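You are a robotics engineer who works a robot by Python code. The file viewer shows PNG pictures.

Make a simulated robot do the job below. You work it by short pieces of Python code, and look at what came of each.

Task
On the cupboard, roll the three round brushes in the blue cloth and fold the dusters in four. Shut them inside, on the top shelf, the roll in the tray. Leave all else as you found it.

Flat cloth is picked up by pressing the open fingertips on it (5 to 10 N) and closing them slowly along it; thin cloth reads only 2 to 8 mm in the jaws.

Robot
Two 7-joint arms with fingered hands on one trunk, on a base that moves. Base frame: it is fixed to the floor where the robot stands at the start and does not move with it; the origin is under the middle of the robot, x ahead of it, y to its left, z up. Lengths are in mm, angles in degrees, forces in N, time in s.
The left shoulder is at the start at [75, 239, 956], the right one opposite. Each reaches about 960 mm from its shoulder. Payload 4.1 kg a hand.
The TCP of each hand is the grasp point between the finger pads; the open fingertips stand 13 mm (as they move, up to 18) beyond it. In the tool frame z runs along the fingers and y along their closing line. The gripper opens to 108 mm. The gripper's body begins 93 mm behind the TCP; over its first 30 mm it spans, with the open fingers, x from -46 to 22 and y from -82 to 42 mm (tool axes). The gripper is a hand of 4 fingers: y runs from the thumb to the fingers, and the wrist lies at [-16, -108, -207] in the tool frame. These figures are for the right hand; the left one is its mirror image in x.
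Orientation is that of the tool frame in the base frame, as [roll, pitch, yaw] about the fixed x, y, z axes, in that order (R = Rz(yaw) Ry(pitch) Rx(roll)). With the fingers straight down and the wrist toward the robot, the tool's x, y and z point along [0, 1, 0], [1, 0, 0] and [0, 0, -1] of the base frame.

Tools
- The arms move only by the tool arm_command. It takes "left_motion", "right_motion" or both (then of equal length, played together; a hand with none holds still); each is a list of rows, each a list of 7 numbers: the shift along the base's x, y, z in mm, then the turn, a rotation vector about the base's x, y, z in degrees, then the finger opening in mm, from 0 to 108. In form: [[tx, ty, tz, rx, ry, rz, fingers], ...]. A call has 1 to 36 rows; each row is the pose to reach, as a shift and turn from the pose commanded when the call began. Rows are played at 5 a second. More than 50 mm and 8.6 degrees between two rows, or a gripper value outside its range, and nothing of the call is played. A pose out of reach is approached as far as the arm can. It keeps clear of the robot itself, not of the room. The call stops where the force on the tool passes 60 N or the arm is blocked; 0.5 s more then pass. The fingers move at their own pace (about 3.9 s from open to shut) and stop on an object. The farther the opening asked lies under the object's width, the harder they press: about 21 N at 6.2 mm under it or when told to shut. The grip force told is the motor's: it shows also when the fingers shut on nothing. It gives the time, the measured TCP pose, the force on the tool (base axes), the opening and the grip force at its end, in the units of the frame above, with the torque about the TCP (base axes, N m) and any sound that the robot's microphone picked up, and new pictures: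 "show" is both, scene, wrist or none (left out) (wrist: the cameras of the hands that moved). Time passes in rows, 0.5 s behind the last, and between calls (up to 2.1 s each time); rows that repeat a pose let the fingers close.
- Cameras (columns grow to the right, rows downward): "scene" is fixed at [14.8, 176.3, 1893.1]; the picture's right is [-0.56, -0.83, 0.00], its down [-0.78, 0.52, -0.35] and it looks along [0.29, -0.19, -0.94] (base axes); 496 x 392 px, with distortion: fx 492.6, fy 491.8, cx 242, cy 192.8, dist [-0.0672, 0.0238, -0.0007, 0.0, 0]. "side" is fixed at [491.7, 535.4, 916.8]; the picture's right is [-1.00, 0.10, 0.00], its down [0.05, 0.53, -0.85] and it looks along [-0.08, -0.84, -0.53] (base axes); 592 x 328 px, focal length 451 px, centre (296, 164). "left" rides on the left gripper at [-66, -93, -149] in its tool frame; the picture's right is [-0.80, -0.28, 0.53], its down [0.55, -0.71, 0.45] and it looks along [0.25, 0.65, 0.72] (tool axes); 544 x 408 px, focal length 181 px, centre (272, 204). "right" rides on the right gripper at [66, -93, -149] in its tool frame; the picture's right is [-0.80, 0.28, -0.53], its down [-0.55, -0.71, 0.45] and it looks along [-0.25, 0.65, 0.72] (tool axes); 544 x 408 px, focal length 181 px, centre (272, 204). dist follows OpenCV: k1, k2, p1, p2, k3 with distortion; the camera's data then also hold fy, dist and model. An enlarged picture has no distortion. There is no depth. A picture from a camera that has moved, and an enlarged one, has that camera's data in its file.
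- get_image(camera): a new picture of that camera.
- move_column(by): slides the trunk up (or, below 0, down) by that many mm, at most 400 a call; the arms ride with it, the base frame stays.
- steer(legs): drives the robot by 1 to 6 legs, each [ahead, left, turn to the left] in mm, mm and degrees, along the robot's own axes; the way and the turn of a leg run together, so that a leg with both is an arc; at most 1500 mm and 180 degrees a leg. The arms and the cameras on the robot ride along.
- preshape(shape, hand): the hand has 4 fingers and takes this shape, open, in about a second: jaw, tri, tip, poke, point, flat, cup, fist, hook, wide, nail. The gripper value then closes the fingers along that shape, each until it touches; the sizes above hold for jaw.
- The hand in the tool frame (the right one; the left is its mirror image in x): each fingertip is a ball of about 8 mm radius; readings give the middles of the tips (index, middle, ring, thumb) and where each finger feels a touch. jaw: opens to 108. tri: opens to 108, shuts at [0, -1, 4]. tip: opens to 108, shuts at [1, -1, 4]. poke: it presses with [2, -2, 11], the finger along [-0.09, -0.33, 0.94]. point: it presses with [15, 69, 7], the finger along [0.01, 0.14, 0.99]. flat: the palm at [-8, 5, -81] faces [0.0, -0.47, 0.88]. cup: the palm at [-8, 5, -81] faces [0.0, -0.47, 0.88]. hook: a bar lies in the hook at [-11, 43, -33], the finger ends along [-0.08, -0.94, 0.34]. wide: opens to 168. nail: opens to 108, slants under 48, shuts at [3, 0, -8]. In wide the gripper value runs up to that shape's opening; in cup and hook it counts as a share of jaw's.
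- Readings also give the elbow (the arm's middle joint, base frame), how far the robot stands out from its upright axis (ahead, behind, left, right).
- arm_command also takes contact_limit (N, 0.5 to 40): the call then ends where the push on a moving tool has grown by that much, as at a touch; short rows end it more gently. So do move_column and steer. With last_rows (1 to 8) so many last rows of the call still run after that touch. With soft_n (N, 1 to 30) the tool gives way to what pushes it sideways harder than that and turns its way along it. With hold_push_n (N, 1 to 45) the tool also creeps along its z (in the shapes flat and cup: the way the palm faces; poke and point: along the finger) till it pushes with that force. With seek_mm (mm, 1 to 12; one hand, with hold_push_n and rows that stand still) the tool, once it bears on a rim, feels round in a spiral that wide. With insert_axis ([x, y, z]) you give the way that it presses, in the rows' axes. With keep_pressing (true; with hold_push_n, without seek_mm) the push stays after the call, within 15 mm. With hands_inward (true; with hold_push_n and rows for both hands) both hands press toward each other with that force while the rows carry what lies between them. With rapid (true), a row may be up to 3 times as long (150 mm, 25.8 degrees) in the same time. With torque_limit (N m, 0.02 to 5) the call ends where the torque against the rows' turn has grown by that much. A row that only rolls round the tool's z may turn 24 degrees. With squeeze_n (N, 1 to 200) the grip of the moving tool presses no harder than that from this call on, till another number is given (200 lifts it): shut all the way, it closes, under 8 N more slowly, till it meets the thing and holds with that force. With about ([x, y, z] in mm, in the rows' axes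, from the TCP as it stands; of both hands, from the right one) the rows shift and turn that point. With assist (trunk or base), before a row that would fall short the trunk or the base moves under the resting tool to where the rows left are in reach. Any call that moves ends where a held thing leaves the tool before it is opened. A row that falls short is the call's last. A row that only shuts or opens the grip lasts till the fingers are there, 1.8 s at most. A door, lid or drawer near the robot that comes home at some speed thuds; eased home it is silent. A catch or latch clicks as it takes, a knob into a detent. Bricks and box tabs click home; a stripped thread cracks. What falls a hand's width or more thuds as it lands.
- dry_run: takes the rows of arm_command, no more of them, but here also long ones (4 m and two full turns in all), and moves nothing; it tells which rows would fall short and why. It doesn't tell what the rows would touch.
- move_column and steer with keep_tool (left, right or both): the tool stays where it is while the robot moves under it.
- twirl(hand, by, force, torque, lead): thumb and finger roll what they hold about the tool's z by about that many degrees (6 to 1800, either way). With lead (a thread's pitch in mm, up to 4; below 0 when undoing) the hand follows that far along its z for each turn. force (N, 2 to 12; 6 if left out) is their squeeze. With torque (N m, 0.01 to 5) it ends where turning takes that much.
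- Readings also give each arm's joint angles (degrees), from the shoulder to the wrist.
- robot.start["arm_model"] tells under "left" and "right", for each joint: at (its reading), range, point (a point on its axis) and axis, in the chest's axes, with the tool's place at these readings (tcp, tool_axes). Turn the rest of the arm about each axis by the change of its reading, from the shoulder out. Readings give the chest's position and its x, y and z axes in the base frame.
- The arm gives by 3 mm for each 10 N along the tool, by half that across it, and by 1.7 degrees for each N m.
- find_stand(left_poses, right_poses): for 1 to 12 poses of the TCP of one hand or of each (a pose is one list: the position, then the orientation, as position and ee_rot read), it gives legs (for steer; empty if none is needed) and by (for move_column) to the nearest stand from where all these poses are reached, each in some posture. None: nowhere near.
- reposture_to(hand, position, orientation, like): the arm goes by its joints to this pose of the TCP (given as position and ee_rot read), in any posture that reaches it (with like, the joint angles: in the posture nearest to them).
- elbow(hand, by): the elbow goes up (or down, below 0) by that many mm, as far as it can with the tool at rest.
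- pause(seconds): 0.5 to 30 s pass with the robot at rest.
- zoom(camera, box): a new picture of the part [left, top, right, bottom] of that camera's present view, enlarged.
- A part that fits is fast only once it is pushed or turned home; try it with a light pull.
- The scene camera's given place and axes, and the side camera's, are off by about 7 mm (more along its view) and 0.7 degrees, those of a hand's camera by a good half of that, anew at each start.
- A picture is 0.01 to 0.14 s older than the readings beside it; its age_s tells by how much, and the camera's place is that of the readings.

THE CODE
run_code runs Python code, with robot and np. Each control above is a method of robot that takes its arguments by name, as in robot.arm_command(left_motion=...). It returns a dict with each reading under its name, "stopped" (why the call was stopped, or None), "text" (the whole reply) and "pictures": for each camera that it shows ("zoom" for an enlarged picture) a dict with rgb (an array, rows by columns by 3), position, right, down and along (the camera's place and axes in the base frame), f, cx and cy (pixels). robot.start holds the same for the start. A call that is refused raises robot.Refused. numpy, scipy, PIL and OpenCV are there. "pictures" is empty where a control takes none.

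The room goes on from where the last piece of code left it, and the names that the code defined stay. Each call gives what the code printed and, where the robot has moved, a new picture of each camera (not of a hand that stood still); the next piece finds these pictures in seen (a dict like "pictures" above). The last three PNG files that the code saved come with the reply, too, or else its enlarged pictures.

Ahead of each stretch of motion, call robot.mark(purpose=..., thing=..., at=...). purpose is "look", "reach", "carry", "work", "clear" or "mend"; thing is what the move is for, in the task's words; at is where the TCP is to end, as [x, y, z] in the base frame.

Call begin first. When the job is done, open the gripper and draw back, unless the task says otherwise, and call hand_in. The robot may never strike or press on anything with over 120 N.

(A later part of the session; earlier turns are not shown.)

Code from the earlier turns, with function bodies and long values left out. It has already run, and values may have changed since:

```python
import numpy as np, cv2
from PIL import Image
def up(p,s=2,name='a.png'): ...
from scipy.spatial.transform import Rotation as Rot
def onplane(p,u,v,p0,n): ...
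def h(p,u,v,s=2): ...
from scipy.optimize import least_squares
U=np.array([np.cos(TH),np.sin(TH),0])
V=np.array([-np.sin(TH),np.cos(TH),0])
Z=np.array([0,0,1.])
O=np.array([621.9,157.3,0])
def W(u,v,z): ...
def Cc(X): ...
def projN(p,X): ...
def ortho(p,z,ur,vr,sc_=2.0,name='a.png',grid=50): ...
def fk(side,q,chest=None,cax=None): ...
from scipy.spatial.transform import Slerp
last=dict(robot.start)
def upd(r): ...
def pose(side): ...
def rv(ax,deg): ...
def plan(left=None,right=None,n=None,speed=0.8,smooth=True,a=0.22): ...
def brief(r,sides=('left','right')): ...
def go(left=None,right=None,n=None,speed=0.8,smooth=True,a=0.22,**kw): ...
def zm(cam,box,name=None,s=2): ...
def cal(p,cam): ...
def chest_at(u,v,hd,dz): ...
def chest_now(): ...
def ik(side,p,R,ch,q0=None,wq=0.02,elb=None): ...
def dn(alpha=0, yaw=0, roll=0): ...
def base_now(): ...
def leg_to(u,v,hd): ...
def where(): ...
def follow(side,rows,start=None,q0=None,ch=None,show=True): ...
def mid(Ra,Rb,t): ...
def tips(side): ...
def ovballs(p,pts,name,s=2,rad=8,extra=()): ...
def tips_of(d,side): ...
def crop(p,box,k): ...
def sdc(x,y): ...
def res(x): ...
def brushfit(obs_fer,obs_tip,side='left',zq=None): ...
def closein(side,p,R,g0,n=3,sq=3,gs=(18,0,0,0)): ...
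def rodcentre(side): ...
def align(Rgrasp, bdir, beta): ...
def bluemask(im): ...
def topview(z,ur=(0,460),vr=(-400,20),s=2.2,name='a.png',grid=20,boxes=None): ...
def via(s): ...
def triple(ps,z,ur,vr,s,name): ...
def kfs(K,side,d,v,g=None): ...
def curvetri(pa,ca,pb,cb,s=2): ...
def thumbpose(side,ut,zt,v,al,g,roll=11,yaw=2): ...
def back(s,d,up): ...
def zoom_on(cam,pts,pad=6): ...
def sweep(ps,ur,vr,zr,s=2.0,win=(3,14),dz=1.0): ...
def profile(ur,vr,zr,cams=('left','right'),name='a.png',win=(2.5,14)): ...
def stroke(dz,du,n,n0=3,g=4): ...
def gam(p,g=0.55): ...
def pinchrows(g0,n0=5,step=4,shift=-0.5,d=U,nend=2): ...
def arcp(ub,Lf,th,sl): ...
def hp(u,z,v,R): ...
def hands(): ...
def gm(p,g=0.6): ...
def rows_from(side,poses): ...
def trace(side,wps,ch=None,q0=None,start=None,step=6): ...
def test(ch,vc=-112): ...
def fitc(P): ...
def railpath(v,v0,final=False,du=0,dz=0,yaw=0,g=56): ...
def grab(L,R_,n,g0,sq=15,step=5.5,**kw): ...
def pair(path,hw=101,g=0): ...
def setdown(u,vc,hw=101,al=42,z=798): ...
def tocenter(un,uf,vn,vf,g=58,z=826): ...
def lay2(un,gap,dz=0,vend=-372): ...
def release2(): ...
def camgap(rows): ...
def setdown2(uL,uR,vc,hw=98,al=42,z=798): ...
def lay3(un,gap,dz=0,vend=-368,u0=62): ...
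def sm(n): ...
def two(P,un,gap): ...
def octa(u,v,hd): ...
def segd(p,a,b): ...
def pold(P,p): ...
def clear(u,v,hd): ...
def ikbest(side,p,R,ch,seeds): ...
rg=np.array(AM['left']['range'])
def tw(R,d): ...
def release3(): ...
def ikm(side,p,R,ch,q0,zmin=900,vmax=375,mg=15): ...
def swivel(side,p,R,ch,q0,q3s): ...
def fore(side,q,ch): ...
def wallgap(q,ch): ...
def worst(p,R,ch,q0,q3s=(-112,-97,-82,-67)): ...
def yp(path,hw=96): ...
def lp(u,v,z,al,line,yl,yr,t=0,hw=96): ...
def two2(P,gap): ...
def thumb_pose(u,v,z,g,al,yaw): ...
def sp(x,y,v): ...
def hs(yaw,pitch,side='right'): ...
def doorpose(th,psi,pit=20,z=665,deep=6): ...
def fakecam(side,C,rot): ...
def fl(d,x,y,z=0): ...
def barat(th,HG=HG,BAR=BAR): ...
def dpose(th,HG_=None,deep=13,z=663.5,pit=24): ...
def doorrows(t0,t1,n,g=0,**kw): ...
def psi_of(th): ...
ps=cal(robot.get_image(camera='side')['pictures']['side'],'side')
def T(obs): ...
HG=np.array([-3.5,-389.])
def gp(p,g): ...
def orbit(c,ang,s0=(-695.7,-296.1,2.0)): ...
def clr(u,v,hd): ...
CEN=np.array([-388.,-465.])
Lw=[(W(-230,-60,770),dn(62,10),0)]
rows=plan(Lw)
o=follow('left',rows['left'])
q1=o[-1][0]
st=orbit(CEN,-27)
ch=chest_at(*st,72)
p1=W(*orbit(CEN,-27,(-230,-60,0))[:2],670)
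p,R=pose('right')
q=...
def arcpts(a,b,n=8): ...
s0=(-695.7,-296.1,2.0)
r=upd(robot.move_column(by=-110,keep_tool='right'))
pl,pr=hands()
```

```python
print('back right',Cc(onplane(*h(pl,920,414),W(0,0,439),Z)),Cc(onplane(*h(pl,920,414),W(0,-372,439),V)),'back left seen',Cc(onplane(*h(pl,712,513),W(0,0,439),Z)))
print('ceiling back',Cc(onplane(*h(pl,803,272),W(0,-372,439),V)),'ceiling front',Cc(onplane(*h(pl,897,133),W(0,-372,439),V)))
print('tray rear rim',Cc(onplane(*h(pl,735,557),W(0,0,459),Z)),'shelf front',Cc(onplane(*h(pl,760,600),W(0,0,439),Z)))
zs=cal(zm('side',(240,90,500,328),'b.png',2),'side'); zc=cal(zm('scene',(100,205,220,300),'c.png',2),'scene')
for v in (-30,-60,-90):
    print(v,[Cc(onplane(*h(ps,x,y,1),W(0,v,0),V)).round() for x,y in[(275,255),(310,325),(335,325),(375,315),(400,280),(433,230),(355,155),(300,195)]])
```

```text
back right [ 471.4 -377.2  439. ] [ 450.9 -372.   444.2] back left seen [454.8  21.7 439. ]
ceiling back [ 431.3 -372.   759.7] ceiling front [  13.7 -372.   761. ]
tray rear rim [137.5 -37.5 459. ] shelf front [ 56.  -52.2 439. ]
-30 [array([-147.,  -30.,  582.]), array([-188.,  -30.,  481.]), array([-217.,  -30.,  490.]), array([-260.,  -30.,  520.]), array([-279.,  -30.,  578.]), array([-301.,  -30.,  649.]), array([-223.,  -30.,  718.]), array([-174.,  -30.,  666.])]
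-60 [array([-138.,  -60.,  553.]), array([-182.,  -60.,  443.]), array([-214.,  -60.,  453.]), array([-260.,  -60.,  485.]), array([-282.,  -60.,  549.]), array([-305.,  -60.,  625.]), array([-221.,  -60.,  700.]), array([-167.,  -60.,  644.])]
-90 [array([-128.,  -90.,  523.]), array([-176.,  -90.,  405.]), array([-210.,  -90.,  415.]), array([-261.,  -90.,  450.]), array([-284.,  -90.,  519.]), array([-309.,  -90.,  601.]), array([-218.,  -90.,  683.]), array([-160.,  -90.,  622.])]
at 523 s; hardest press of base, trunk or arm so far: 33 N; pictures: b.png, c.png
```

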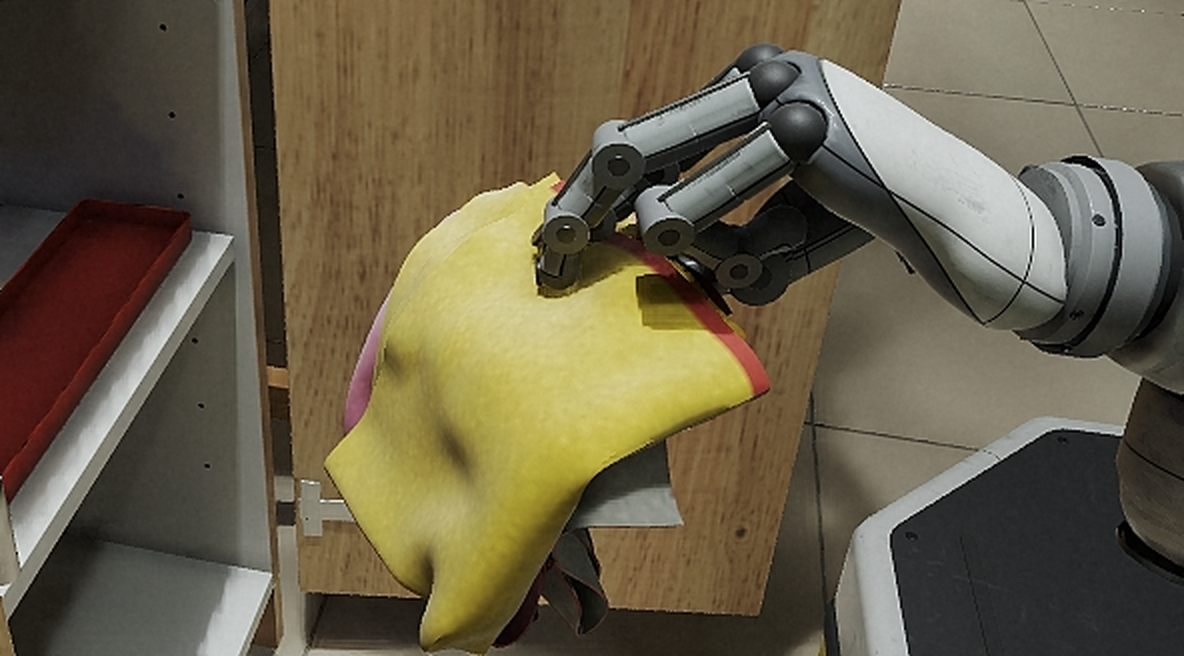

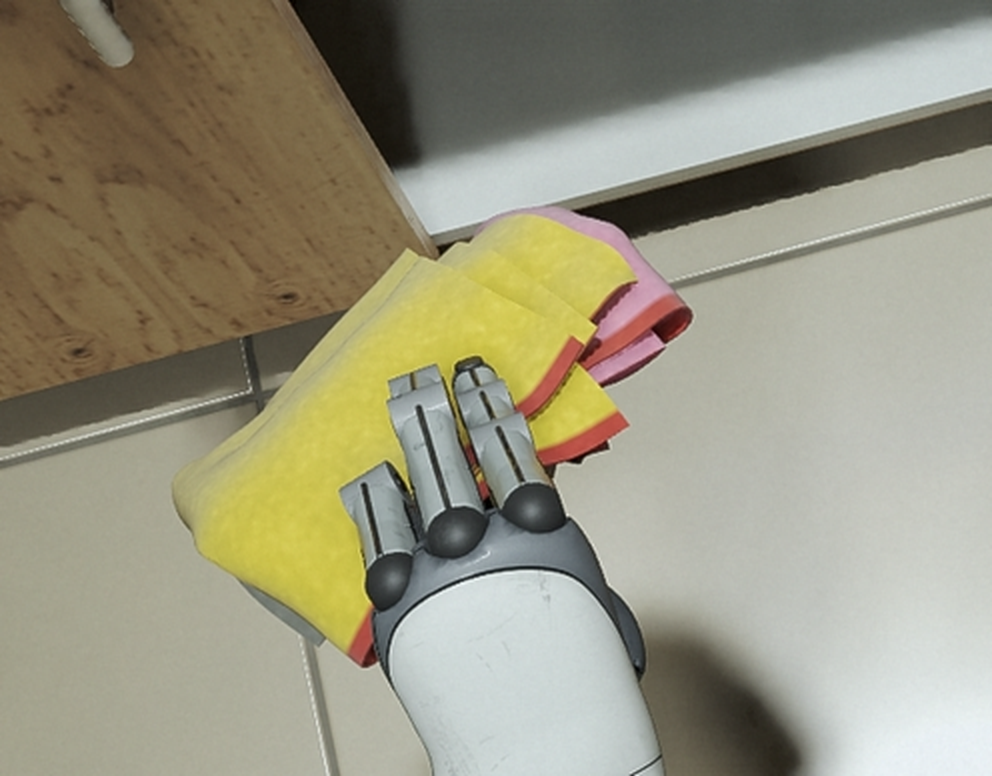

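```python
def overlay(p,side,name,s=2):
    t,Rt,pts,ax=fk(side,np.array(last[side+'_joint angles'],float),*chest_now())
    im=np.array(Image.fromarray(p['rgb']).resize((p['rgb'].shape[1]*s,p['rgb'].shape[0]*s),Image.LANCZOS))
    def px(X): a,b=projN(p,np.array([X])); return (int((a[0]+.5)*s),int((b[0]+.5)*s))
    for i,(c,col) in enumerate(zip(pts,[(255,0,0),(255,128,0),(255,255,0),(0,255,0),(0,255,255),(255,0,255),(0,0,255)])):
        try:
            cv2.circle(im,px(c),4,col,-1); cv2.line(im,px(c),px(c+ax[i]*100),col,2); cv2.line(im,px(c),px(c-ax[i]*100),col,1); cv2.putText(im,str(i),px(c),0,0.6,col,2)
        except Exception as e: pass
    Image.fromarray(im).save(name); return pts,ax
sc=cal(robot.get_image(camera='scene')['pictures']['scene'],'scene'); ps=cal(robot.get_image(camera='side')['pictures']['side'],'side')
pts,ax=overlay(sc,'left','a.png'); overlay(ps,'left','b.png'); overlay(sc,'right','c.png')
for c,a in zip(pts,ax): print(Cc(c).round(),Cc(O+a).round(2))
```

```text
[-631. -128. 1017.] [ 0.  -0.9 -0.3]
[-635.  -54. 1017.] [ 1.   0.1 -0. ]
[-642.   26.  935.] [ 0.1 -0.7  0.7]
[-641.  195.  724.] [-0.8 -0.4 -0.3]
[-579.  120.  671.] [-0.5  0.8  0.2]
[-464.  -83.  682.] [ 0.1  0.3 -0.9]
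[-410.  -74.  689.] [-1.  -0.2 -0.1]
at 523 s; hardest press of base, trunk or arm so far: 33 N; pictures: a.png, b.png, c.png
```

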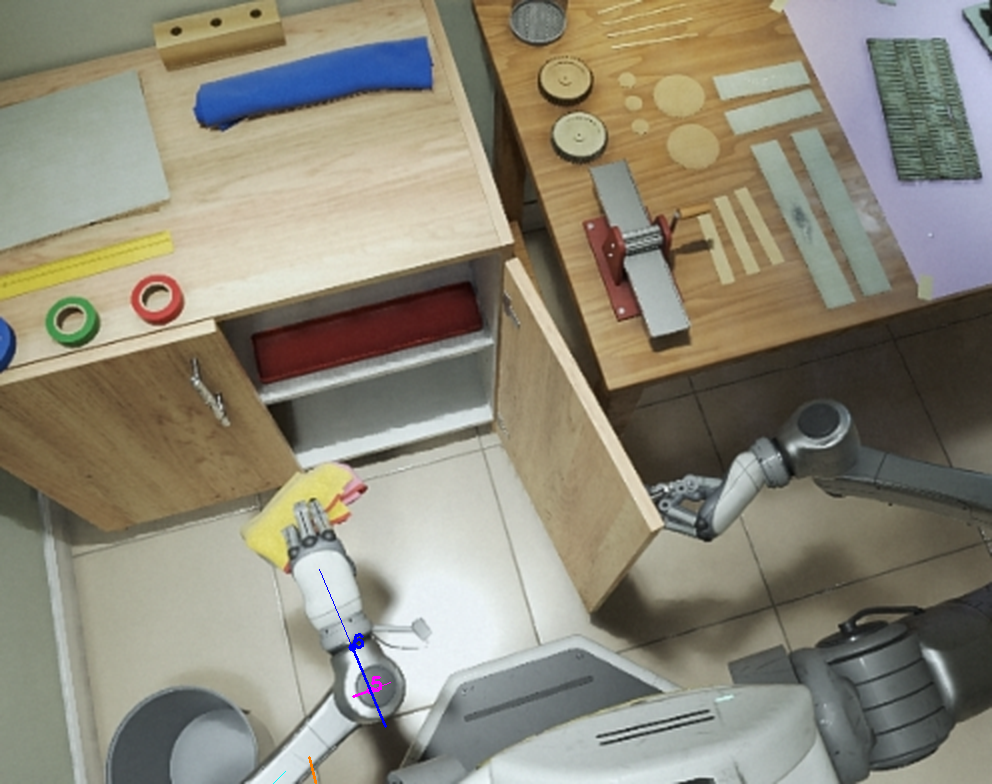

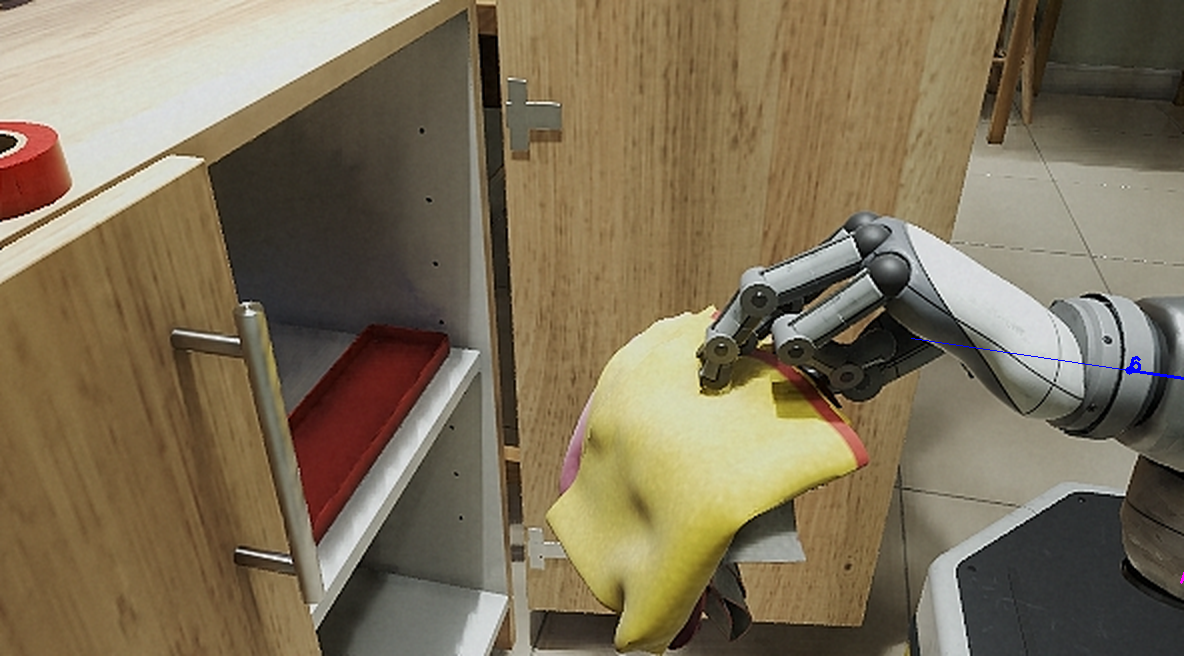

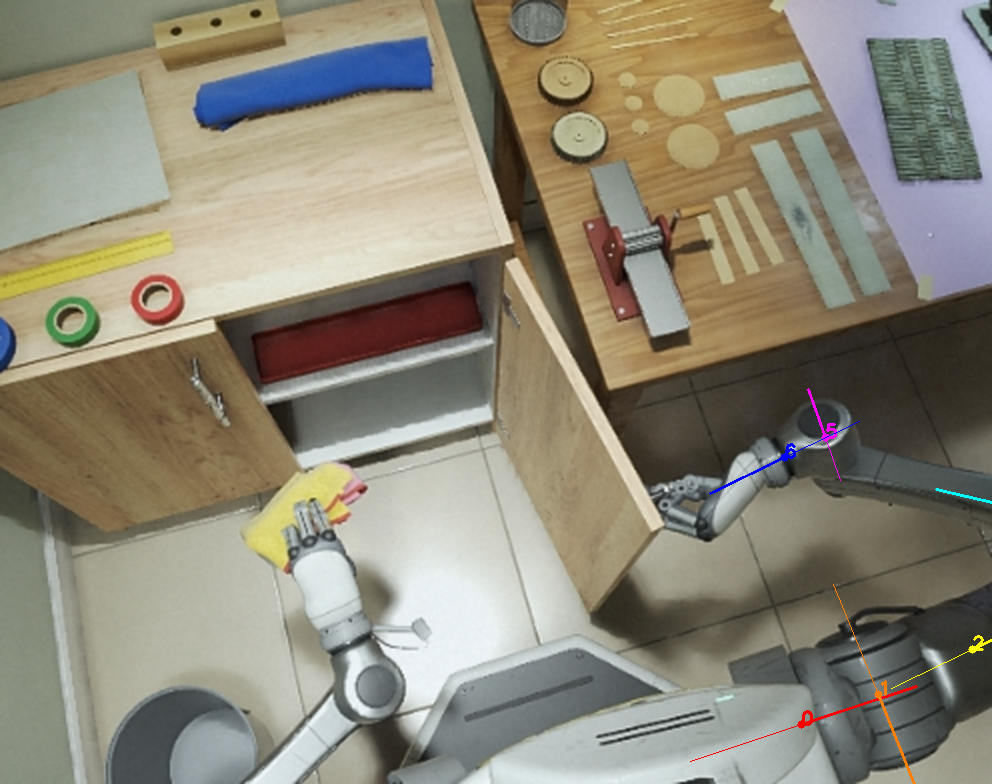

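```python
BOX=dict(ldoor=((-6,-6,85),(14,385,777)),lhandle=((-50,36,564),(-5,49,735)),top=((14,-390,761),(452,388,781)),shelf=((30,-372,421),(445,370,439)),tray=((55,-366,439),(138,-2,459)),rwall=((14,-390,0),(452,-372,781)),back=((440,-390,0),(452,388,781)),tapes=((20,30,781),(100,300,800)),rack=((400,-172,781),(452,0,832)),ceil=((14,-390,761),(452,388,763)))
del BOX['ceil']
def boxd(P,b): lo,hi=np.array(b[0]),np.array(b[1]); return np.linalg.norm(np.maximum(0,np.maximum(lo-P,P-hi)),axis=1)
def CC_(P): return (np.asarray(P)-O)@np.c_[U,V,Z]
def armpts(side,q,ch,g=0):
    t,Rt,pts,ax=fk(side,np.array(q,float),*ch); out={}
    seg=lambda a,b,n=10: a+(b-a)*np.linspace(0,1,n)[:,None]
    w=pts[5]; a5=ax[5]*(1 if side=='left' else -1)
    e1=np.cross(a5,[0.3,0.5,0.81]); e1/=np.linalg.norm(e1); e2=np.cross(a5,e1); an=np.linspace(0,2*np.pi,16,endpoint=False); ring=np.cos(an)[:,None]*e1+np.sin(an)[:,None]*e2
    out['housing']=(np.vstack([w+a5*k+ring*38 for k in(-40,0,35,70,102)]),6)
    d=(w-pts[4])/np.linalg.norm(w-pts[4]); e=pts[4]+d*((pts[3]-pts[4])@d)
    out['fore']=(np.vstack([seg(e,pts[4]+d*30,5),seg(pts[4]+d*30+a5*20,w+a5*68,12),seg(pts[4],w,10)]),42)
    out['elbow']=(seg(pts[3]-ax[3]*35,pts[3]+ax[3]*35,3),60); out['upper']=(seg(pts[1],pts[3]),55)
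    m=1 if side=='right' else -1
    tl=lambda L: t+(np.array(L,float)*[m,1,1])@Rt.T
    out['flange']=(seg(w,tl([-16,-62,-122])),42); out['cam']=(tl([[66,-93,-149]]),24)
    out['hand']=(tl([[-16,-20,-105],[-30,20,-85],[5,20,-85],[-5,-55,-80]]),24)
    out['thumb']=(tl([[0,-9-g/2,3],[0,-28-g*0.42,-14],[0,-48-g*0.2,-45]]),11)
    out['fingers']=(tl([[9,8+g/2,4],[-10,8+g/2,4],[9,38+g*0.3,-25],[-10,38+g*0.3,-25],[-28,35,-45]]),9)
    return {k:(CC_(v[0]),v[1]) for k,v in out.items()}
def doord(P,th=100):
    a=np.radians(th); d=np.array([-np.sin(a),np.cos(a)]); n=np.array([np.cos(a),np.sin(a)]); Q=P[:,:2]-HG
    return boxd(np.c_[Q@d,Q@n,P[:,2]],((0,0,85),(385,19,777)))
def gaps(side,q,ch,g=0,lim=45,th=100):
    A=armpts(side,q,ch,g); res=[]
    for k,(P,r) in A.items():
        for nb,b in BOX.items():
            d=boxd(P,b).min()-r
            if d<lim: res.append((int(d),k,nb))
        d=doord(P,th).min()-r
        if d<lim: res.append((int(d),k,'rdoor'))
    return sorted(res)
def run(side,wps,ch,q0,start,step=5,lim=35):
    q=np.array(q0,float); p0,R0_=start
    for w in wps:
        sl=Slerp([0,1],Rot.concatenate([R0_,w[1]])); wo=0; G={}
        for t in np.linspace(0,1,step+1)[1:]:
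            q,ep,er,el,wr=ik(side,p0+(w[0]-p0)*t,sl(t),ch,q0=q,wq=0.05); wo=max(wo,ep+er)
            for d,a,b in gaps(side,q,ch,w[2],lim): G[a+'-'+b]=min(d,G.get(a+'-'+b,99))
        p0,R0_=w[0],w[1]; print('  ',Cc(w[0]).round(),q.round(),'e',round(wo,1),'el',el.round(),'wr',wr.round(),G)
    return q
def ride(p,R,s0,s1):
    a=np.radians(s1[2]-s0[2]); Rm=np.array([[np.cos(a),-np.sin(a)],[np.sin(a),np.cos(a)]]); c=Cc(p); xy=Rm@(c[:2]-s0[:2])+s1[:2]; return W(xy[0],xy[1],c[2]),rv(Z,s1[2]-s0[2])*R
s0=(-694.5,-295.5,2.0); qn=last['left_joint angles']
for st in [(-580,-183,-24),(-585,-185,-33)]:
    c=[clr(*p) for p in arcpts(s0,st)]; print(st,{k:min(x[k] for x in c) for k in c[0]})
    s=ride(*pose('left'),s0,st); print(Cc(s[0]).round())
    ch=chest_at(*st,61); v=-215
    run('left',[(W(130,v,650),dn(60,-8),0),(W(345,v,610),dn(58,-3),0),(W(285,v,535),dn(48,-3),0),(W(225,v,465),dn(36,-3),0),(W(170,v,515),dn(36,-3),30),(W(-60,v,600),dn(30,0),30)],ch,qn,s)
```

```text
(-580, -183, -24) {'leg': 19, 'bin': 81, 'door': 38}
[ -60. -174.  671.]
   [ 130. -215.  650.] [ 16.  36. -49.  90. -70. -63. 111.] e 0 el [-223.  137.  712.] wr [ -99. -167.  660.] {'hand-top': 21}
   [ 345. -215.  610.] [ 40.  27. -52.  36. -73. -48. 140.] e 0 el [-119.    5.  768.] wr [ 113. -187.  628.] {'fore-lhandle': -12, 'hand-top': 34, 'fore-ldoor': -18, 'elbow-lhandle': 17, 'upper-lhandle': 27, 'elbow-ldoor': 31, 'fore-top': 34}
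   [ 285. -215.  535.] [ 33.  26. -50.  45. -66. -46. 130.] e 0 el [-155.   24.  733.] wr [  60. -187.  593.] {'fore-ldoor': -14, 'fore-lhandle': -5, 'elbow-lhandle': 14, 'upper-lhandle': 29, 'housing-tray': 25}
   [ 225. -215.  465.] [ 26.  24. -49.  51. -55. -44. 118.] e 0 el [-190.   34.  707.] wr [  17. -188.  569.] {'fore-ldoor': 17, 'fore-lhandle': 19, 'housing-tray': 15, 'elbow-lhandle': 27, 'fore-tray': 29, 'housing-shelf': 21, 'thumb-shelf': 7, 'hand-tray': 14, 'thumb-tray': 15, 'fingers-shelf': 18, 'flange-tray': 26, 'hand-shelf': 34}
   [ 170. -215.  515.] [ 19.  27. -46.  74. -48. -54. 103.] e 0 el [-221.   81.  694.] wr [ -38. -188.  619.] {'thumb-shelf': 8, 'thumb-tray': 10, 'hand-tray': 24, 'housing-shelf': 33}
   [ -60. -215.  600.] [  1.  24. -53. 116. -51. -84.  80.] e 0 el [-343.  116.  656.] wr [-257. -199.  725.] {}
(-585, -185, -33) {'leg': 16, 'bin': 71, 'door': 33}
[ -70. -258.  671.]
   [ 130. -215.  650.] [  8.  43. -45.  95. -68. -68. 113.] e 0 el [-200.  142.  730.] wr [ -99. -167.  660.] {'hand-top': 22}
   [ 345. -215.  610.] [ 31.  37. -47.  47. -68. -51. 136.] e 0 el [-107.   22.  763.] wr [ 113. -187.  628.] {'fore-lhandle': -27, 'hand-top': 34, 'fore-ldoor': -27, 'elbow-lhandle': 4, 'upper-lhandle': 9, 'elbow-ldoor': 18, 'fore-top': 34}
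   [ 285. -215.  535.] [ 24.  35. -46.  54. -61. -50. 128.] e 0 el [-141.   38.  733.] wr [  60. -187.  593.] {'fore-ldoor': -25, 'fore-lhandle': -19, 'elbow-lhandle': 1, 'upper-lhandle': 13, 'elbow-ldoor': 24, 'housing-tray': 24}
   [ 225. -215.  465.] [ 19.  33. -45.  59. -51. -48. 119.] e 0 el [-172.   47.  711.] wr [  17. -188.  569.] {'fore-lhandle': 5, 'fore-ldoor': 7, 'elbow-lhandle': 13, 'housing-tray': 14, 'fore-tray': 29, 'housing-shelf': 21, 'thumb-shelf': 7, 'hand-tray': 14, 'thumb-tray': 15, 'fingers-shelf': 18, 'flange-tray': 26, 'hand-shelf': 34}
   [ 170. -215.  515.] [ 12.  36. -43.  80. -46. -58. 106.] e 0 el [-197.   92.  708.] wr [ -38. -188.  619.] {'thumb-shelf': 8, 'thumb-tray': 10, 'hand-tray': 24, 'fore-lhandle': 31, 'housing-shelf': 34}
   [ -60. -215.  600.] [ -4.  30. -50. 120. -50. -89.  86.] e 0 el [-307.  127.  674.] wr [-257. -199.  725.] {}
at 523 s; hardest press of base, trunk or arm so far: 33 N; pictures: none, as the robot has not moved
```

```python
pA=(W(-20,-180,650),dn(60,-3),0)
qA=run('left',[pA],chest_now(),qn,pose('left'))
pR,RR=pose('right')
for st,dz in [((-675,-285,-33),-40),((-660,-265,-30),-20),((-650,-255,-30),0),((-672,-285,-28),-60)]:
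    c=[clr(*p) for p in arcpts(s0,st)]; print(st,dz,{k:min(x[k] for x in c) for k in c[0]},c[-1])
    q=qA; qr=np.array(last['right_joint angles'])
    for p in arcpts(s0,st,4)[1:]:
        q=ik('left',pA[0],pA[1],chest_at(*p,61),q0=q,wq=0.05)[0]; qr=ik('right',pR,RR,chest_at(*p,61),q0=qr,wq=0.05)[0]
    ch=chest_at(*st,dz); q=ik('left',pA[0],pA[1],ch,q0=q,wq=0.05)[0]; o=ik('right',pR,RR,ch,q0=qr,wq=0.05); print('  L',q.round(),'R',o[0].round(),o[1:4]); v=-200
    run('left',[(W(130,v,640),dn(60,-3),0),(W(345,v,610),dn(58,-3),0),(W(285,v,537),dn(47,-3),0),(W(228,v,467),dn(33,-3),0),(W(175,v,520),dn(33,-3),30),(W(-60,v,600),dn(30,0),30)],ch,q,pA[:2],lim=30)
```

```text
[ -20. -180.  650.] [ 24.  29. -57.  85. -75. -51. 115.] e 0 el [-459.  103.  710.] wr [-252. -152.  660.] {}
(-675, -285, -33) -40 {'leg': 29, 'bin': 202, 'door': 46} {'leg': 37, 'bin': 202, 'door': 54}
  L [-10.  61. -35. 122. -62. -77. 109.] R [ 50.  45. -69. 102. -43.  64.  14.] (0.0, 0.0, array([-615. , -859.2,  762.9]))
   [ 130. -200.  640.] [  6.  60. -34. 100. -54. -63. 114.] e 0 el [-263.  114.  711.] wr [-102. -172.  650.] {}
   [ 345. -200.  610.] [ 34.  51. -43.  46. -68. -36. 143.] e 0 el [-163.  -17.  730.] wr [ 113. -172.  628.] {'fore-ldoor': -1, 'fore-lhandle': 14}
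   [ 285. -200.  537.] [ 25.  52. -42.  59. -51. -37. 126.] e 0 el [-195.   15.  703.] wr [  61. -172.  599.] {'fore-ldoor': 1, 'fore-lhandle': 22, 'housing-tray': 29}
   [ 228. -200.  467.] [ 21.  53. -46.  68. -30. -40. 111.] e 0 el [-211.   35.  696.] wr [  26. -173.  582.] {'fore-ldoor': 25, 'housing-tray': 20, 'thumb-shelf': 9, 'fingers-shelf': 19, 'hand-tray': 21, 'thumb-tray': 21}
   [ 175. -200.  520.] [ 16.  60. -45.  89. -23. -52. 106.] e 0 el [-223.   84.  725.] wr [ -27. -173.  635.] {'thumb-shelf': 12, 'thumb-tray': 17}
   [ -60. -200.  600.] [  0.  66. -45. 136. -26. -90.  99.] e 0 el [-282.  150.  738.] wr [-257. -184.  725.] {}
(-660, -265, -30) -20 {'leg': 25, 'bin': 182, 'door': 45} {'leg': 35, 'bin': 182, 'door': 52}
  L [ -5.  54. -40. 119. -65. -75. 105.] R [ 45.  51. -67. 104. -43.  64.  10.] (0.0, 0.0, array([-618.9, -850.7,  781.3]))
   [ 130. -200.  640.] [ 10.  53. -38.  97. -58. -63. 112.] e 0 el [-261.  117.  698.] wr [-102. -172.  650.] {}
   [ 345. -200.  610.] [ 37.  46. -46.  43. -69. -38. 143.] e 0 el [-157.  -11.  736.] wr [ 113. -172.  628.] {'fore-lhandle': 10, 'fore-ldoor': -5}
   [ 285. -200.  537.] [ 28.  45. -44.  56. -54. -38. 125.] e 0 el [-191.   19.  705.] wr [  61. -172.  599.] {'fore-ldoor': -1, 'fore-lhandle': 16, 'housing-tray': 29}
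   [ 228. -200.  467.] [ 24.  46. -46.  65. -33. -40. 109.] e 0 el [-210.   37.  692.] wr [  26. -173.  582.] {'fore-ldoor': 24, 'housing-tray': 20, 'fore-lhandle': 28, 'thumb-shelf': 9, 'fingers-shelf': 19, 'hand-tray': 21, 'thumb-tray': 21, 'housing-shelf': 29}
   [ 175. -200.  520.] [ 19.  53. -45.  87. -26. -52. 102.] e 0 el [-224.   87.  711.] wr [ -27. -173.  635.] {'thumb-shelf': 12, 'thumb-tray': 17}
   [ -60. -200.  600.] [  3.  55. -48. 133. -30. -90.  92.] e 0 el [-295.  148.  700.] wr [-257. -184.  725.] {}
(-650, -255, -30) 0 {'leg': 24, 'bin': 169, 'door': 44} {'leg': 38, 'bin': 169, 'door': 48}
  L [ -5.  51. -41. 117. -68. -76. 106.] R [ 43.  52. -68. 103. -44.  65.   8.] (0.0, 0.0, array([-622.9, -840.8,  794.6]))
   [ 130. -200.  640.] [ 10.  50. -39.  96. -60. -63. 113.] e 0 el [-258.  117.  705.] wr [-102. -172.  650.] {}
   [ 345. -200.  610.] [ 37.  44. -47.  42. -71. -40. 144.] e 0 el [-151.   -9.  747.] wr [ 113. -172.  628.] {'fore-lhandle': 7, 'fore-ldoor': -8}
   [ 285. -200.  537.] [ 28.  43. -44.  54. -57. -39. 127.] e 0 el [-186.   20.  714.] wr [  61. -172.  599.] {'fore-ldoor': -5, 'fore-lhandle': 12}
   [ 228. -200.  467.] [ 23.  43. -46.  63. -37. -40. 111.] e 0 el [-208.   36.  699.] wr [  26. -173.  582.] {'fore-ldoor': 22, 'fore-lhandle': 25, 'housing-tray': 21, 'thumb-shelf': 9, 'fingers-shelf': 19, 'hand-tray': 21, 'thumb-tray': 21}
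   [ 175. -200.  520.] [ 18.  50. -45.  85. -29. -52. 102.] e 0 el [-223.   87.  714.] wr [ -27. -173.  635.] {'thumb-shelf': 12, 'thumb-tray': 17}
   [ -60. -200.  600.] [  2.  51. -48. 130. -34. -89.  91.] e 0 el [-303.  146.  697.] wr [-257. -184.  725.] {}
(-672, -285, -28) -60 {'leg': 32, 'bin': 205, 'door': 45} {'leg': 32, 'bin': 208, 'door': 52}
  L [ -3.  59. -38. 124. -59. -75. 103.] R [ 48.  53. -66. 108. -42.  61.  16.] (0.0, 0.0, array([-605. , -875.4,  759.3]))
   [ 130. -200.  640.] [ 13.  56. -37. 100. -53. -61. 109.] e 0 el [-269.  115.  680.] wr [-102. -172.  650.] {}
   [ 345. -200.  610.] [ 40.  47. -45.  45. -67. -34. 139.] e 0 el [-167.  -15.  714.] wr [ 113. -172.  628.] {'fore-ldoor': 0, 'fore-lhandle': 16}
   [ 285. -200.  537.] [ 31.  48. -44.  59. -48. -37. 120.] e 0 el [-199.   18.  683.] wr [  61. -172.  599.] {'fore-ldoor': 3, 'fore-lhandle': 23, 'housing-tray': 27}
   [ 228. -200.  467.] [ 27.  50. -49.  69. -27. -41. 106.] e 0 el [-215.   40.  676.] wr [  26. -173.  582.] {'housing-tray': 19, 'fore-ldoor': 29, 'thumb-shelf': 9, 'fingers-shelf': 19, 'hand-tray': 21, 'thumb-tray': 21, 'housing-shelf': 29}
   [ 175. -200.  520.] [ 23.  57. -48.  90. -20. -53. 100.] e 0 el [-228.   88.  701.] wr [ -27. -173.  635.] {'thumb-shelf': 12, 'thumb-tray': 17}
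   [ -60. -200.  600.] [  9.  62. -49. 137. -23. -92.  94.] e 0 el [-285.  150.  704.] wr [-257. -184.  725.] {}
at 523 s; hardest press of base, trunk or arm so far: 33 N; pictures: none, as the robot has not moved
```

```python
def elb(side,p,R,ch,q,by):
    q=np.array(q,float); z0=fk(side,q,*ch)[2][3][2]
    for z in np.linspace(z0,z0+by,6)[1:]:
        q0=q.copy()
        def f(x):
            t,Rt,pts,_=fk(side,x,*ch); return np.r_[t-p,np.degrees(Rot.from_matrix(Rt@R.as_matrix().T).as_rotvec())*4,(pts[3][2]-z)*0.1,(x-q0)*0.005]
        q=least_squares(f,np.clip(q0,rg[:,0]+2,rg[:,1]-2),bounds=(rg[:,0]+1,rg[:,1]-1),max_nfev=60).x
    return q
st=(-672,-283,-31); dz=-40
for by,v,yw in [(0,-235,4),(-60,-215,0),(-100,-215,0),(-60,-230,2)]:
    pA=(W(-20,-200,650),dn(60,0),0); q=np.array(qn,float)
    for t in np.linspace(0,1,5)[1:]: q=ik('left',pose('left')[0]*(1-t)+pA[0]*t,dn(60,10*(1-t)),chest_now(),q0=q,wq=0.05)[0]
    for p in arcpts(s0,st,4)[1:]: q=ik('left',pA[0],pA[1],chest_at(*p,61),q0=q,wq=0.05)[0]
    ch=chest_at(*st,dz); q=ik('left',pA[0],pA[1],ch,q0=q,wq=0.05)[0]
    if by: q=elb('left',pA[0],pA[1],ch,q,by)
    print(by,v,yw,q.round(),Cc(fk('left',q,*ch)[2][3]).round())
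    run('left',[(W(130,v,640),dn(60,yw),0),(W(335,v,610),dn(58,yw),0),(W(280,v,537),dn(47,yw),0),(W(225,v,467),dn(33,yw),0),(W(175,v,520),dn(33,yw),30),(W(-60,v,600),dn(30,0),30)],ch,q,pA[:2],lim=40)
```

```text
0 -235 4 [ -4.  53. -37. 121. -62. -78. 100.] [-338.  138.  667.]
   [ 130. -235.  640.] [ 13.  48. -36.  97. -54. -70. 102.] e 0 el [-259.   59.  660.] wr [-104. -235.  650.] {'hand-top': 33, 'cam-rdoor': 38}
   [ 335. -235.  610.] [ 37.  43. -41.  46. -59. -44. 127.] e 0 el [-166.  -55.  707.] wr [ 102. -235.  628.] {'cam-rdoor': 33, 'cam-rwall': 34}
   [ 280. -235.  537.] [ 29.  42. -39.  58. -46. -46. 114.] e 0 el [-198.  -30.  675.] wr [  54. -235.  599.] {'cam-rwall': 34, 'housing-tray': 25, 'fore-tray': 36}
   [ 225. -235.  467.] [ 24.  41. -40.  67. -29. -49. 101.] e 0 el [-221.  -13.  657.] wr [  21. -233.  582.] {'housing-tray': 20, 'fore-tray': 34, 'cam-rwall': 35, 'housing-shelf': 29, 'thumb-shelf': 9, 'hand-tray': 21, 'thumb-tray': 18, 'fingers-shelf': 19, 'flange-tray': 34}
   [ 175. -235.  520.] [ 19.  46. -38.  87. -24. -61.  93.] e 0 el [-235.   30.  664.] wr [ -29. -233.  635.] {'thumb-shelf': 12, 'thumb-tray': 16, 'hand-tray': 31, 'cam-rwall': 36, 'fingers-shelf': 38}
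   [ -60. -235.  600.] [  2.  49. -40. 133. -29. -91.  83.] e 0 el [-313.  103.  652.] wr [-257. -219.  725.] {'cam-rdoor': 39}
-60 -215 0 [-11.  38. -22. 120. -67. -62.  91.] [-413.  103.  607.]
   [ 130. -215.  640.] [  5.  40. -19.  98. -61. -53.  97.] e 0 el [-314.   57.  619.] wr [-103. -199.  650.] {'hand-top': 33}
   [ 335. -215.  610.] [ 32.  41. -26.  47. -74. -34. 129.] e 0 el [-183.  -41.  688.] wr [ 102. -199.  628.] {'fore-ldoor': 36}
   [ 280. -215.  537.] [ 24.  38. -24.  58. -57. -34. 110.] e 0 el [-223.  -24.  650.] wr [  55. -199.  599.] {'housing-tray': 25, 'fore-tray': 34}
   [ 225. -215.  467.] [ 19.  38. -27.  67. -33. -40.  92.] e 0 el [-247.   -7.  635.] wr [  21. -199.  582.] {'housing-tray': 18, 'fore-tray': 32, 'housing-shelf': 28, 'thumb-shelf': 9, 'hand-tray': 21, 'thumb-tray': 18, 'fingers-shelf': 19, 'flange-tray': 34}
   [ 175. -215.  520.] [ 13.  43. -27.  87. -26. -52.  84.] e 0 el [-267.   37.  640.] wr [ -29. -199.  635.] {'thumb-shelf': 12, 'thumb-tray': 16, 'hand-tray': 31, 'fingers-shelf': 38}
   [ -60. -215.  600.] [ -5.  43. -30. 134. -31. -84.  74.] e 0 el [-365.  101.  623.] wr [-257. -199.  725.] {}
-100 -215 0 [-14.  24. -12. 120. -70. -48.  83.] [-472.   48.  567.]
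   [ 130. -215.  640.] [  3.  28.  -7.  97. -65. -41.  89.] e 0 el [-353.    9.  578.] wr [-103. -199.  650.] {'hand-top': 33}
   [ 335. -215.  610.] [ 31.  37. -14.  46. -84. -29. 128.] e 0 el [-194.  -55.  671.] wr [ 102. -199.  628.] {}
   [ 280. -215.  537.] [ 23.  31. -10.  57. -64. -28. 103.] e 0 el [-242.  -51.  626.] wr [  55. -199.  599.] {'housing-tray': 25, 'fore-tray': 32}
   [ 225. -215.  467.] [ 18.  31. -16.  66. -36. -36.  81.] e 0 el [-268.  -34.  610.] wr [  21. -199.  582.] {'housing-tray': 18, 'fore-tray': 30, 'housing-shelf': 29, 'thumb-shelf': 9, 'hand-tray': 21, 'thumb-tray': 18, 'fingers-shelf': 19, 'flange-tray': 34}
   [ 175. -215.  520.] [ 11.  34. -16.  87. -28. -49.  73.] e 0 el [-292.    6.  607.] wr [ -29. -199.  635.] {'thumb-shelf': 12, 'thumb-tray': 16, 'hand-tray': 31, 'fingers-shelf': 38}
   [ -60. -215.  600.] [ -8.  32. -22. 133. -33. -79.  62.] e 0 el [-412.   62.  583.] wr [-257. -199.  725.] {}
-60 -230 2 [-11.  38. -22. 120. -67. -62.  91.] [-413.  103.  607.]
   [ 130. -230.  640.] [  7.  37. -20.  97. -61. -55.  95.] e 0 el [-309.   37.  611.] wr [-104. -222.  650.] {'hand-top': 33}
   [ 335. -230.  610.] [ 34.  39. -26.  46. -72. -36. 126.] e 0 el [-182.  -58.  685.] wr [ 102. -222.  628.] {}
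   [ 280. -230.  537.] [ 25.  36. -23.  57. -56. -37. 107.] e 0 el [-222.  -42.  646.] wr [  54. -222.  599.] {'housing-tray': 25, 'fore-tray': 33}
   [ 225. -230.  467.] [ 20.  35. -25.  66. -35. -42.  90.] e 0 el [-249.  -28.  626.] wr [  21. -221.  582.] {'housing-tray': 19, 'fore-tray': 31, 'housing-shelf': 28, 'thumb-shelf': 9, 'hand-tray': 21, 'thumb-tray': 18, 'fingers-shelf': 19, 'flange-tray': 34}
   [ 175. -230.  520.] [ 14.  38. -24.  86. -28. -54.  81.] e 0 el [-270.   12.  626.] wr [ -29. -221.  635.] {'thumb-shelf': 12, 'thumb-tray': 16, 'hand-tray': 31, 'fingers-shelf': 38}
   [ -60. -230.  600.] [ -4.  38. -29. 133. -32. -84.  70.] e 0 el [-373.   75.  602.] wr [-257. -214.  725.] {}
at 523 s; hardest press of base, trunk or arm so far: 33 N; pictures: none, as the robot has not moved
```

```python
r=go(left=[(W(-25,-210,645),dn(62,3),0)],speed=0.55)
print(gaps('left',last['left_joint angles'],chest_now(),0,60))
r=upd(robot.steer(legs=[leg_to(-672,-283,-31)],keep_tool='both')); brief(r); where()
if not r['stopped']:
    r=upd(robot.move_column(by=-95,keep_tool='both')); brief(r); where()
pl,pr=hands(); up(gp(pl,0.7),2,'a.png')
```

```text
t 525.6 stopped None
left C [ -24.6 -211.   644.4] rot [117.7, 0.1, 73.2] F [-4.4, -0.3, -0.1] w 0.0 gf 20.3 q [23.7, 21.4, -57.5, 80.8, -77.7, -59.3, 112.0] elb [-460.2   55.4  689. ]
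  | right_touch: [[11.7, 7.2, -12.2], [-4.8, 6.1, -16.3], [-31.7, 4.2, -38.3], -]
  | left joints allow a turn about the tool's z of: [330.0, -70.0]
  | hardest press of base, trunk or arm so far: 33 N
  | stops so far: 5
[]
t 531.5 stopped None
left C [ -24.1 -212.   644.2] rot [117.9, 0.1, 73.0] F [-3.6, 0.7, -3.9] w 0.0 gf 19.5 q [-4.1, 42.9, -41.0, 102.4, -74.7, -77.8, 112.3] elb [-367.4   98.5  722. ]
right C [-322.3 -478.8  658. ] rot [179.5, 65.7, -142.5] F [7.3, -1.6, 7.2] w 0.0 gf 14.3 q [42.2, 43.1, -71.3, 93.5, -46.8, 64.7, 3.9] elb [-623.1 -837.4  817. ]
  | right_touch: [-, [-5.1, 5.6, -15.5], [-33.0, 4.2, -38.4], -]
  | hardest press of base, trunk or arm so far: 33 N
  | stops so far: 5
base C [-672.2 -282.7 1016.5] hd -31.2 [-106.0, 121.1, -51.0]
t 533.7 stopped None
left C [ -24.4 -212.4  645. ] rot [117.9, 0.1, 73.0] F [-3.2, 2.1, -1.9] w 0.0 gf 19.7 q [-3.4, 46.7, -36.8, 117.7, -67.2, -79.3, 98.4] elb [-351.   111.9  645. ]
right C [-321.9 -479.2  658.4] rot [179.8, 65.9, -142.3] F [2.8, 0.1, 3.4] w 0.0 gf 14.1 q [47.8, 47.7, -67.5, 103.3, -43.9, 63.4, 13.6] elb [-616.8 -860.6  767. ]
  | right_touch: [[11.6, 7.3, -11.9], [-5.8, 5.8, -16.0], [-32.8, 3.9, -37.0], [1.3, -2.4, -3.9]]
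  | hardest press of base, trunk or arm so far: 33 N
  | stops so far: 5
base C [-672.8 -282.9  922. ] hd -31.2 [-106.0, 121.0, -51.0]
at 534 s; hardest press of base, trunk or arm so far: 33 N; pictures: scene, left, side, a.png
```

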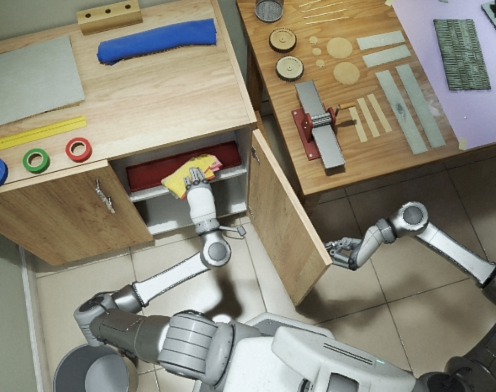

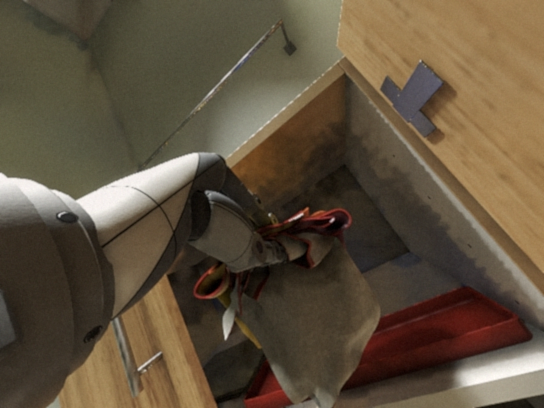

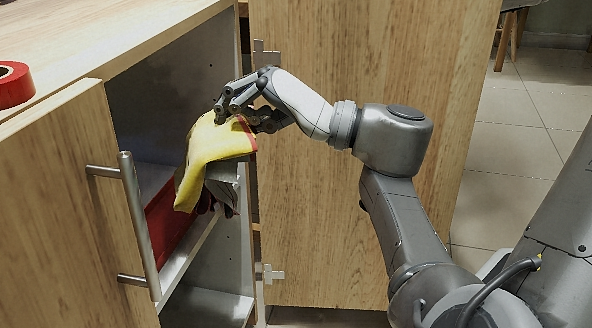

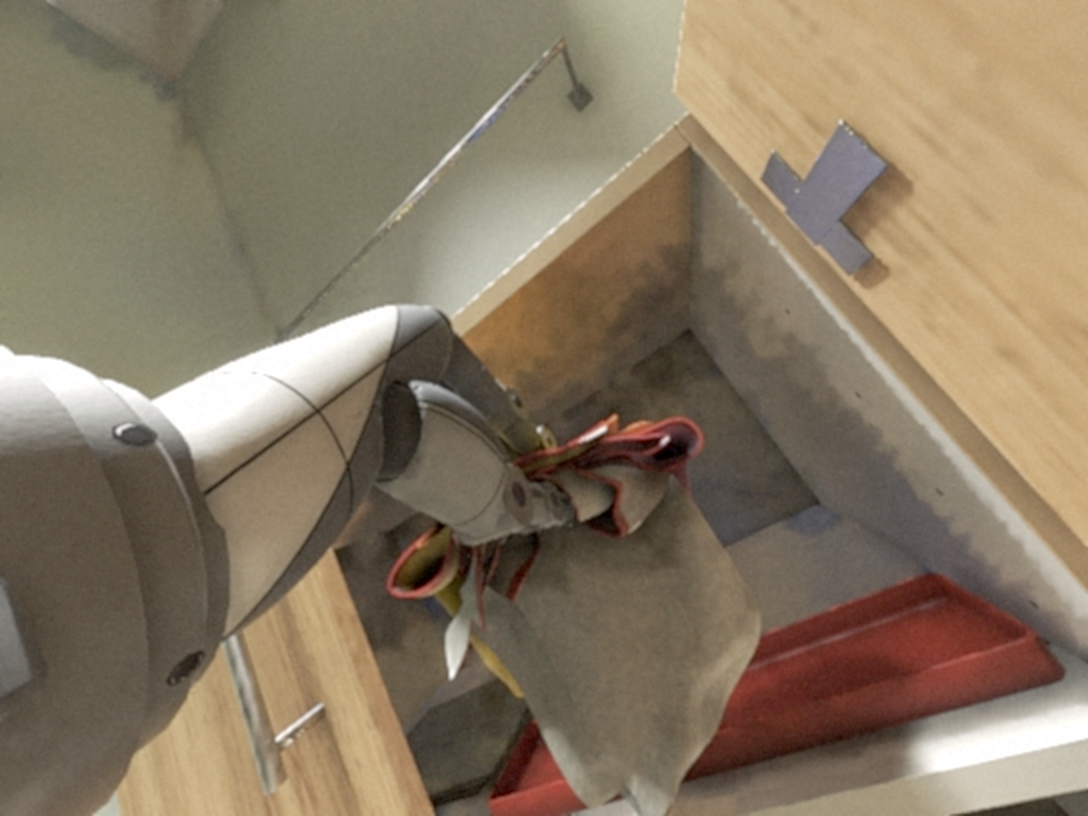

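```python
zl=cal(zm('left',(150,255,354,408)),'left'); up(gp(zl,0.5),2,'a.png')
ortho(gp(pl,0.5),439,(0,470),(-400,400),1.2,'b.png',50)
zs=cal(zm('side',(130,60,330,260)),'side'); up(gp(zs,0.7),2,'c.png')
print(T([h(pl,655,812),h(ps:=cal(robot.get_image(camera='side')['pictures']['side'],'side'),229,218,1)]))
```

```text
(array([ -28.1, -182.4,  491.8]), [0.5, 0.5])
at 534 s; hardest press of base, trunk or arm so far: 33 N; pictures: a.png, b.png, c.png
```

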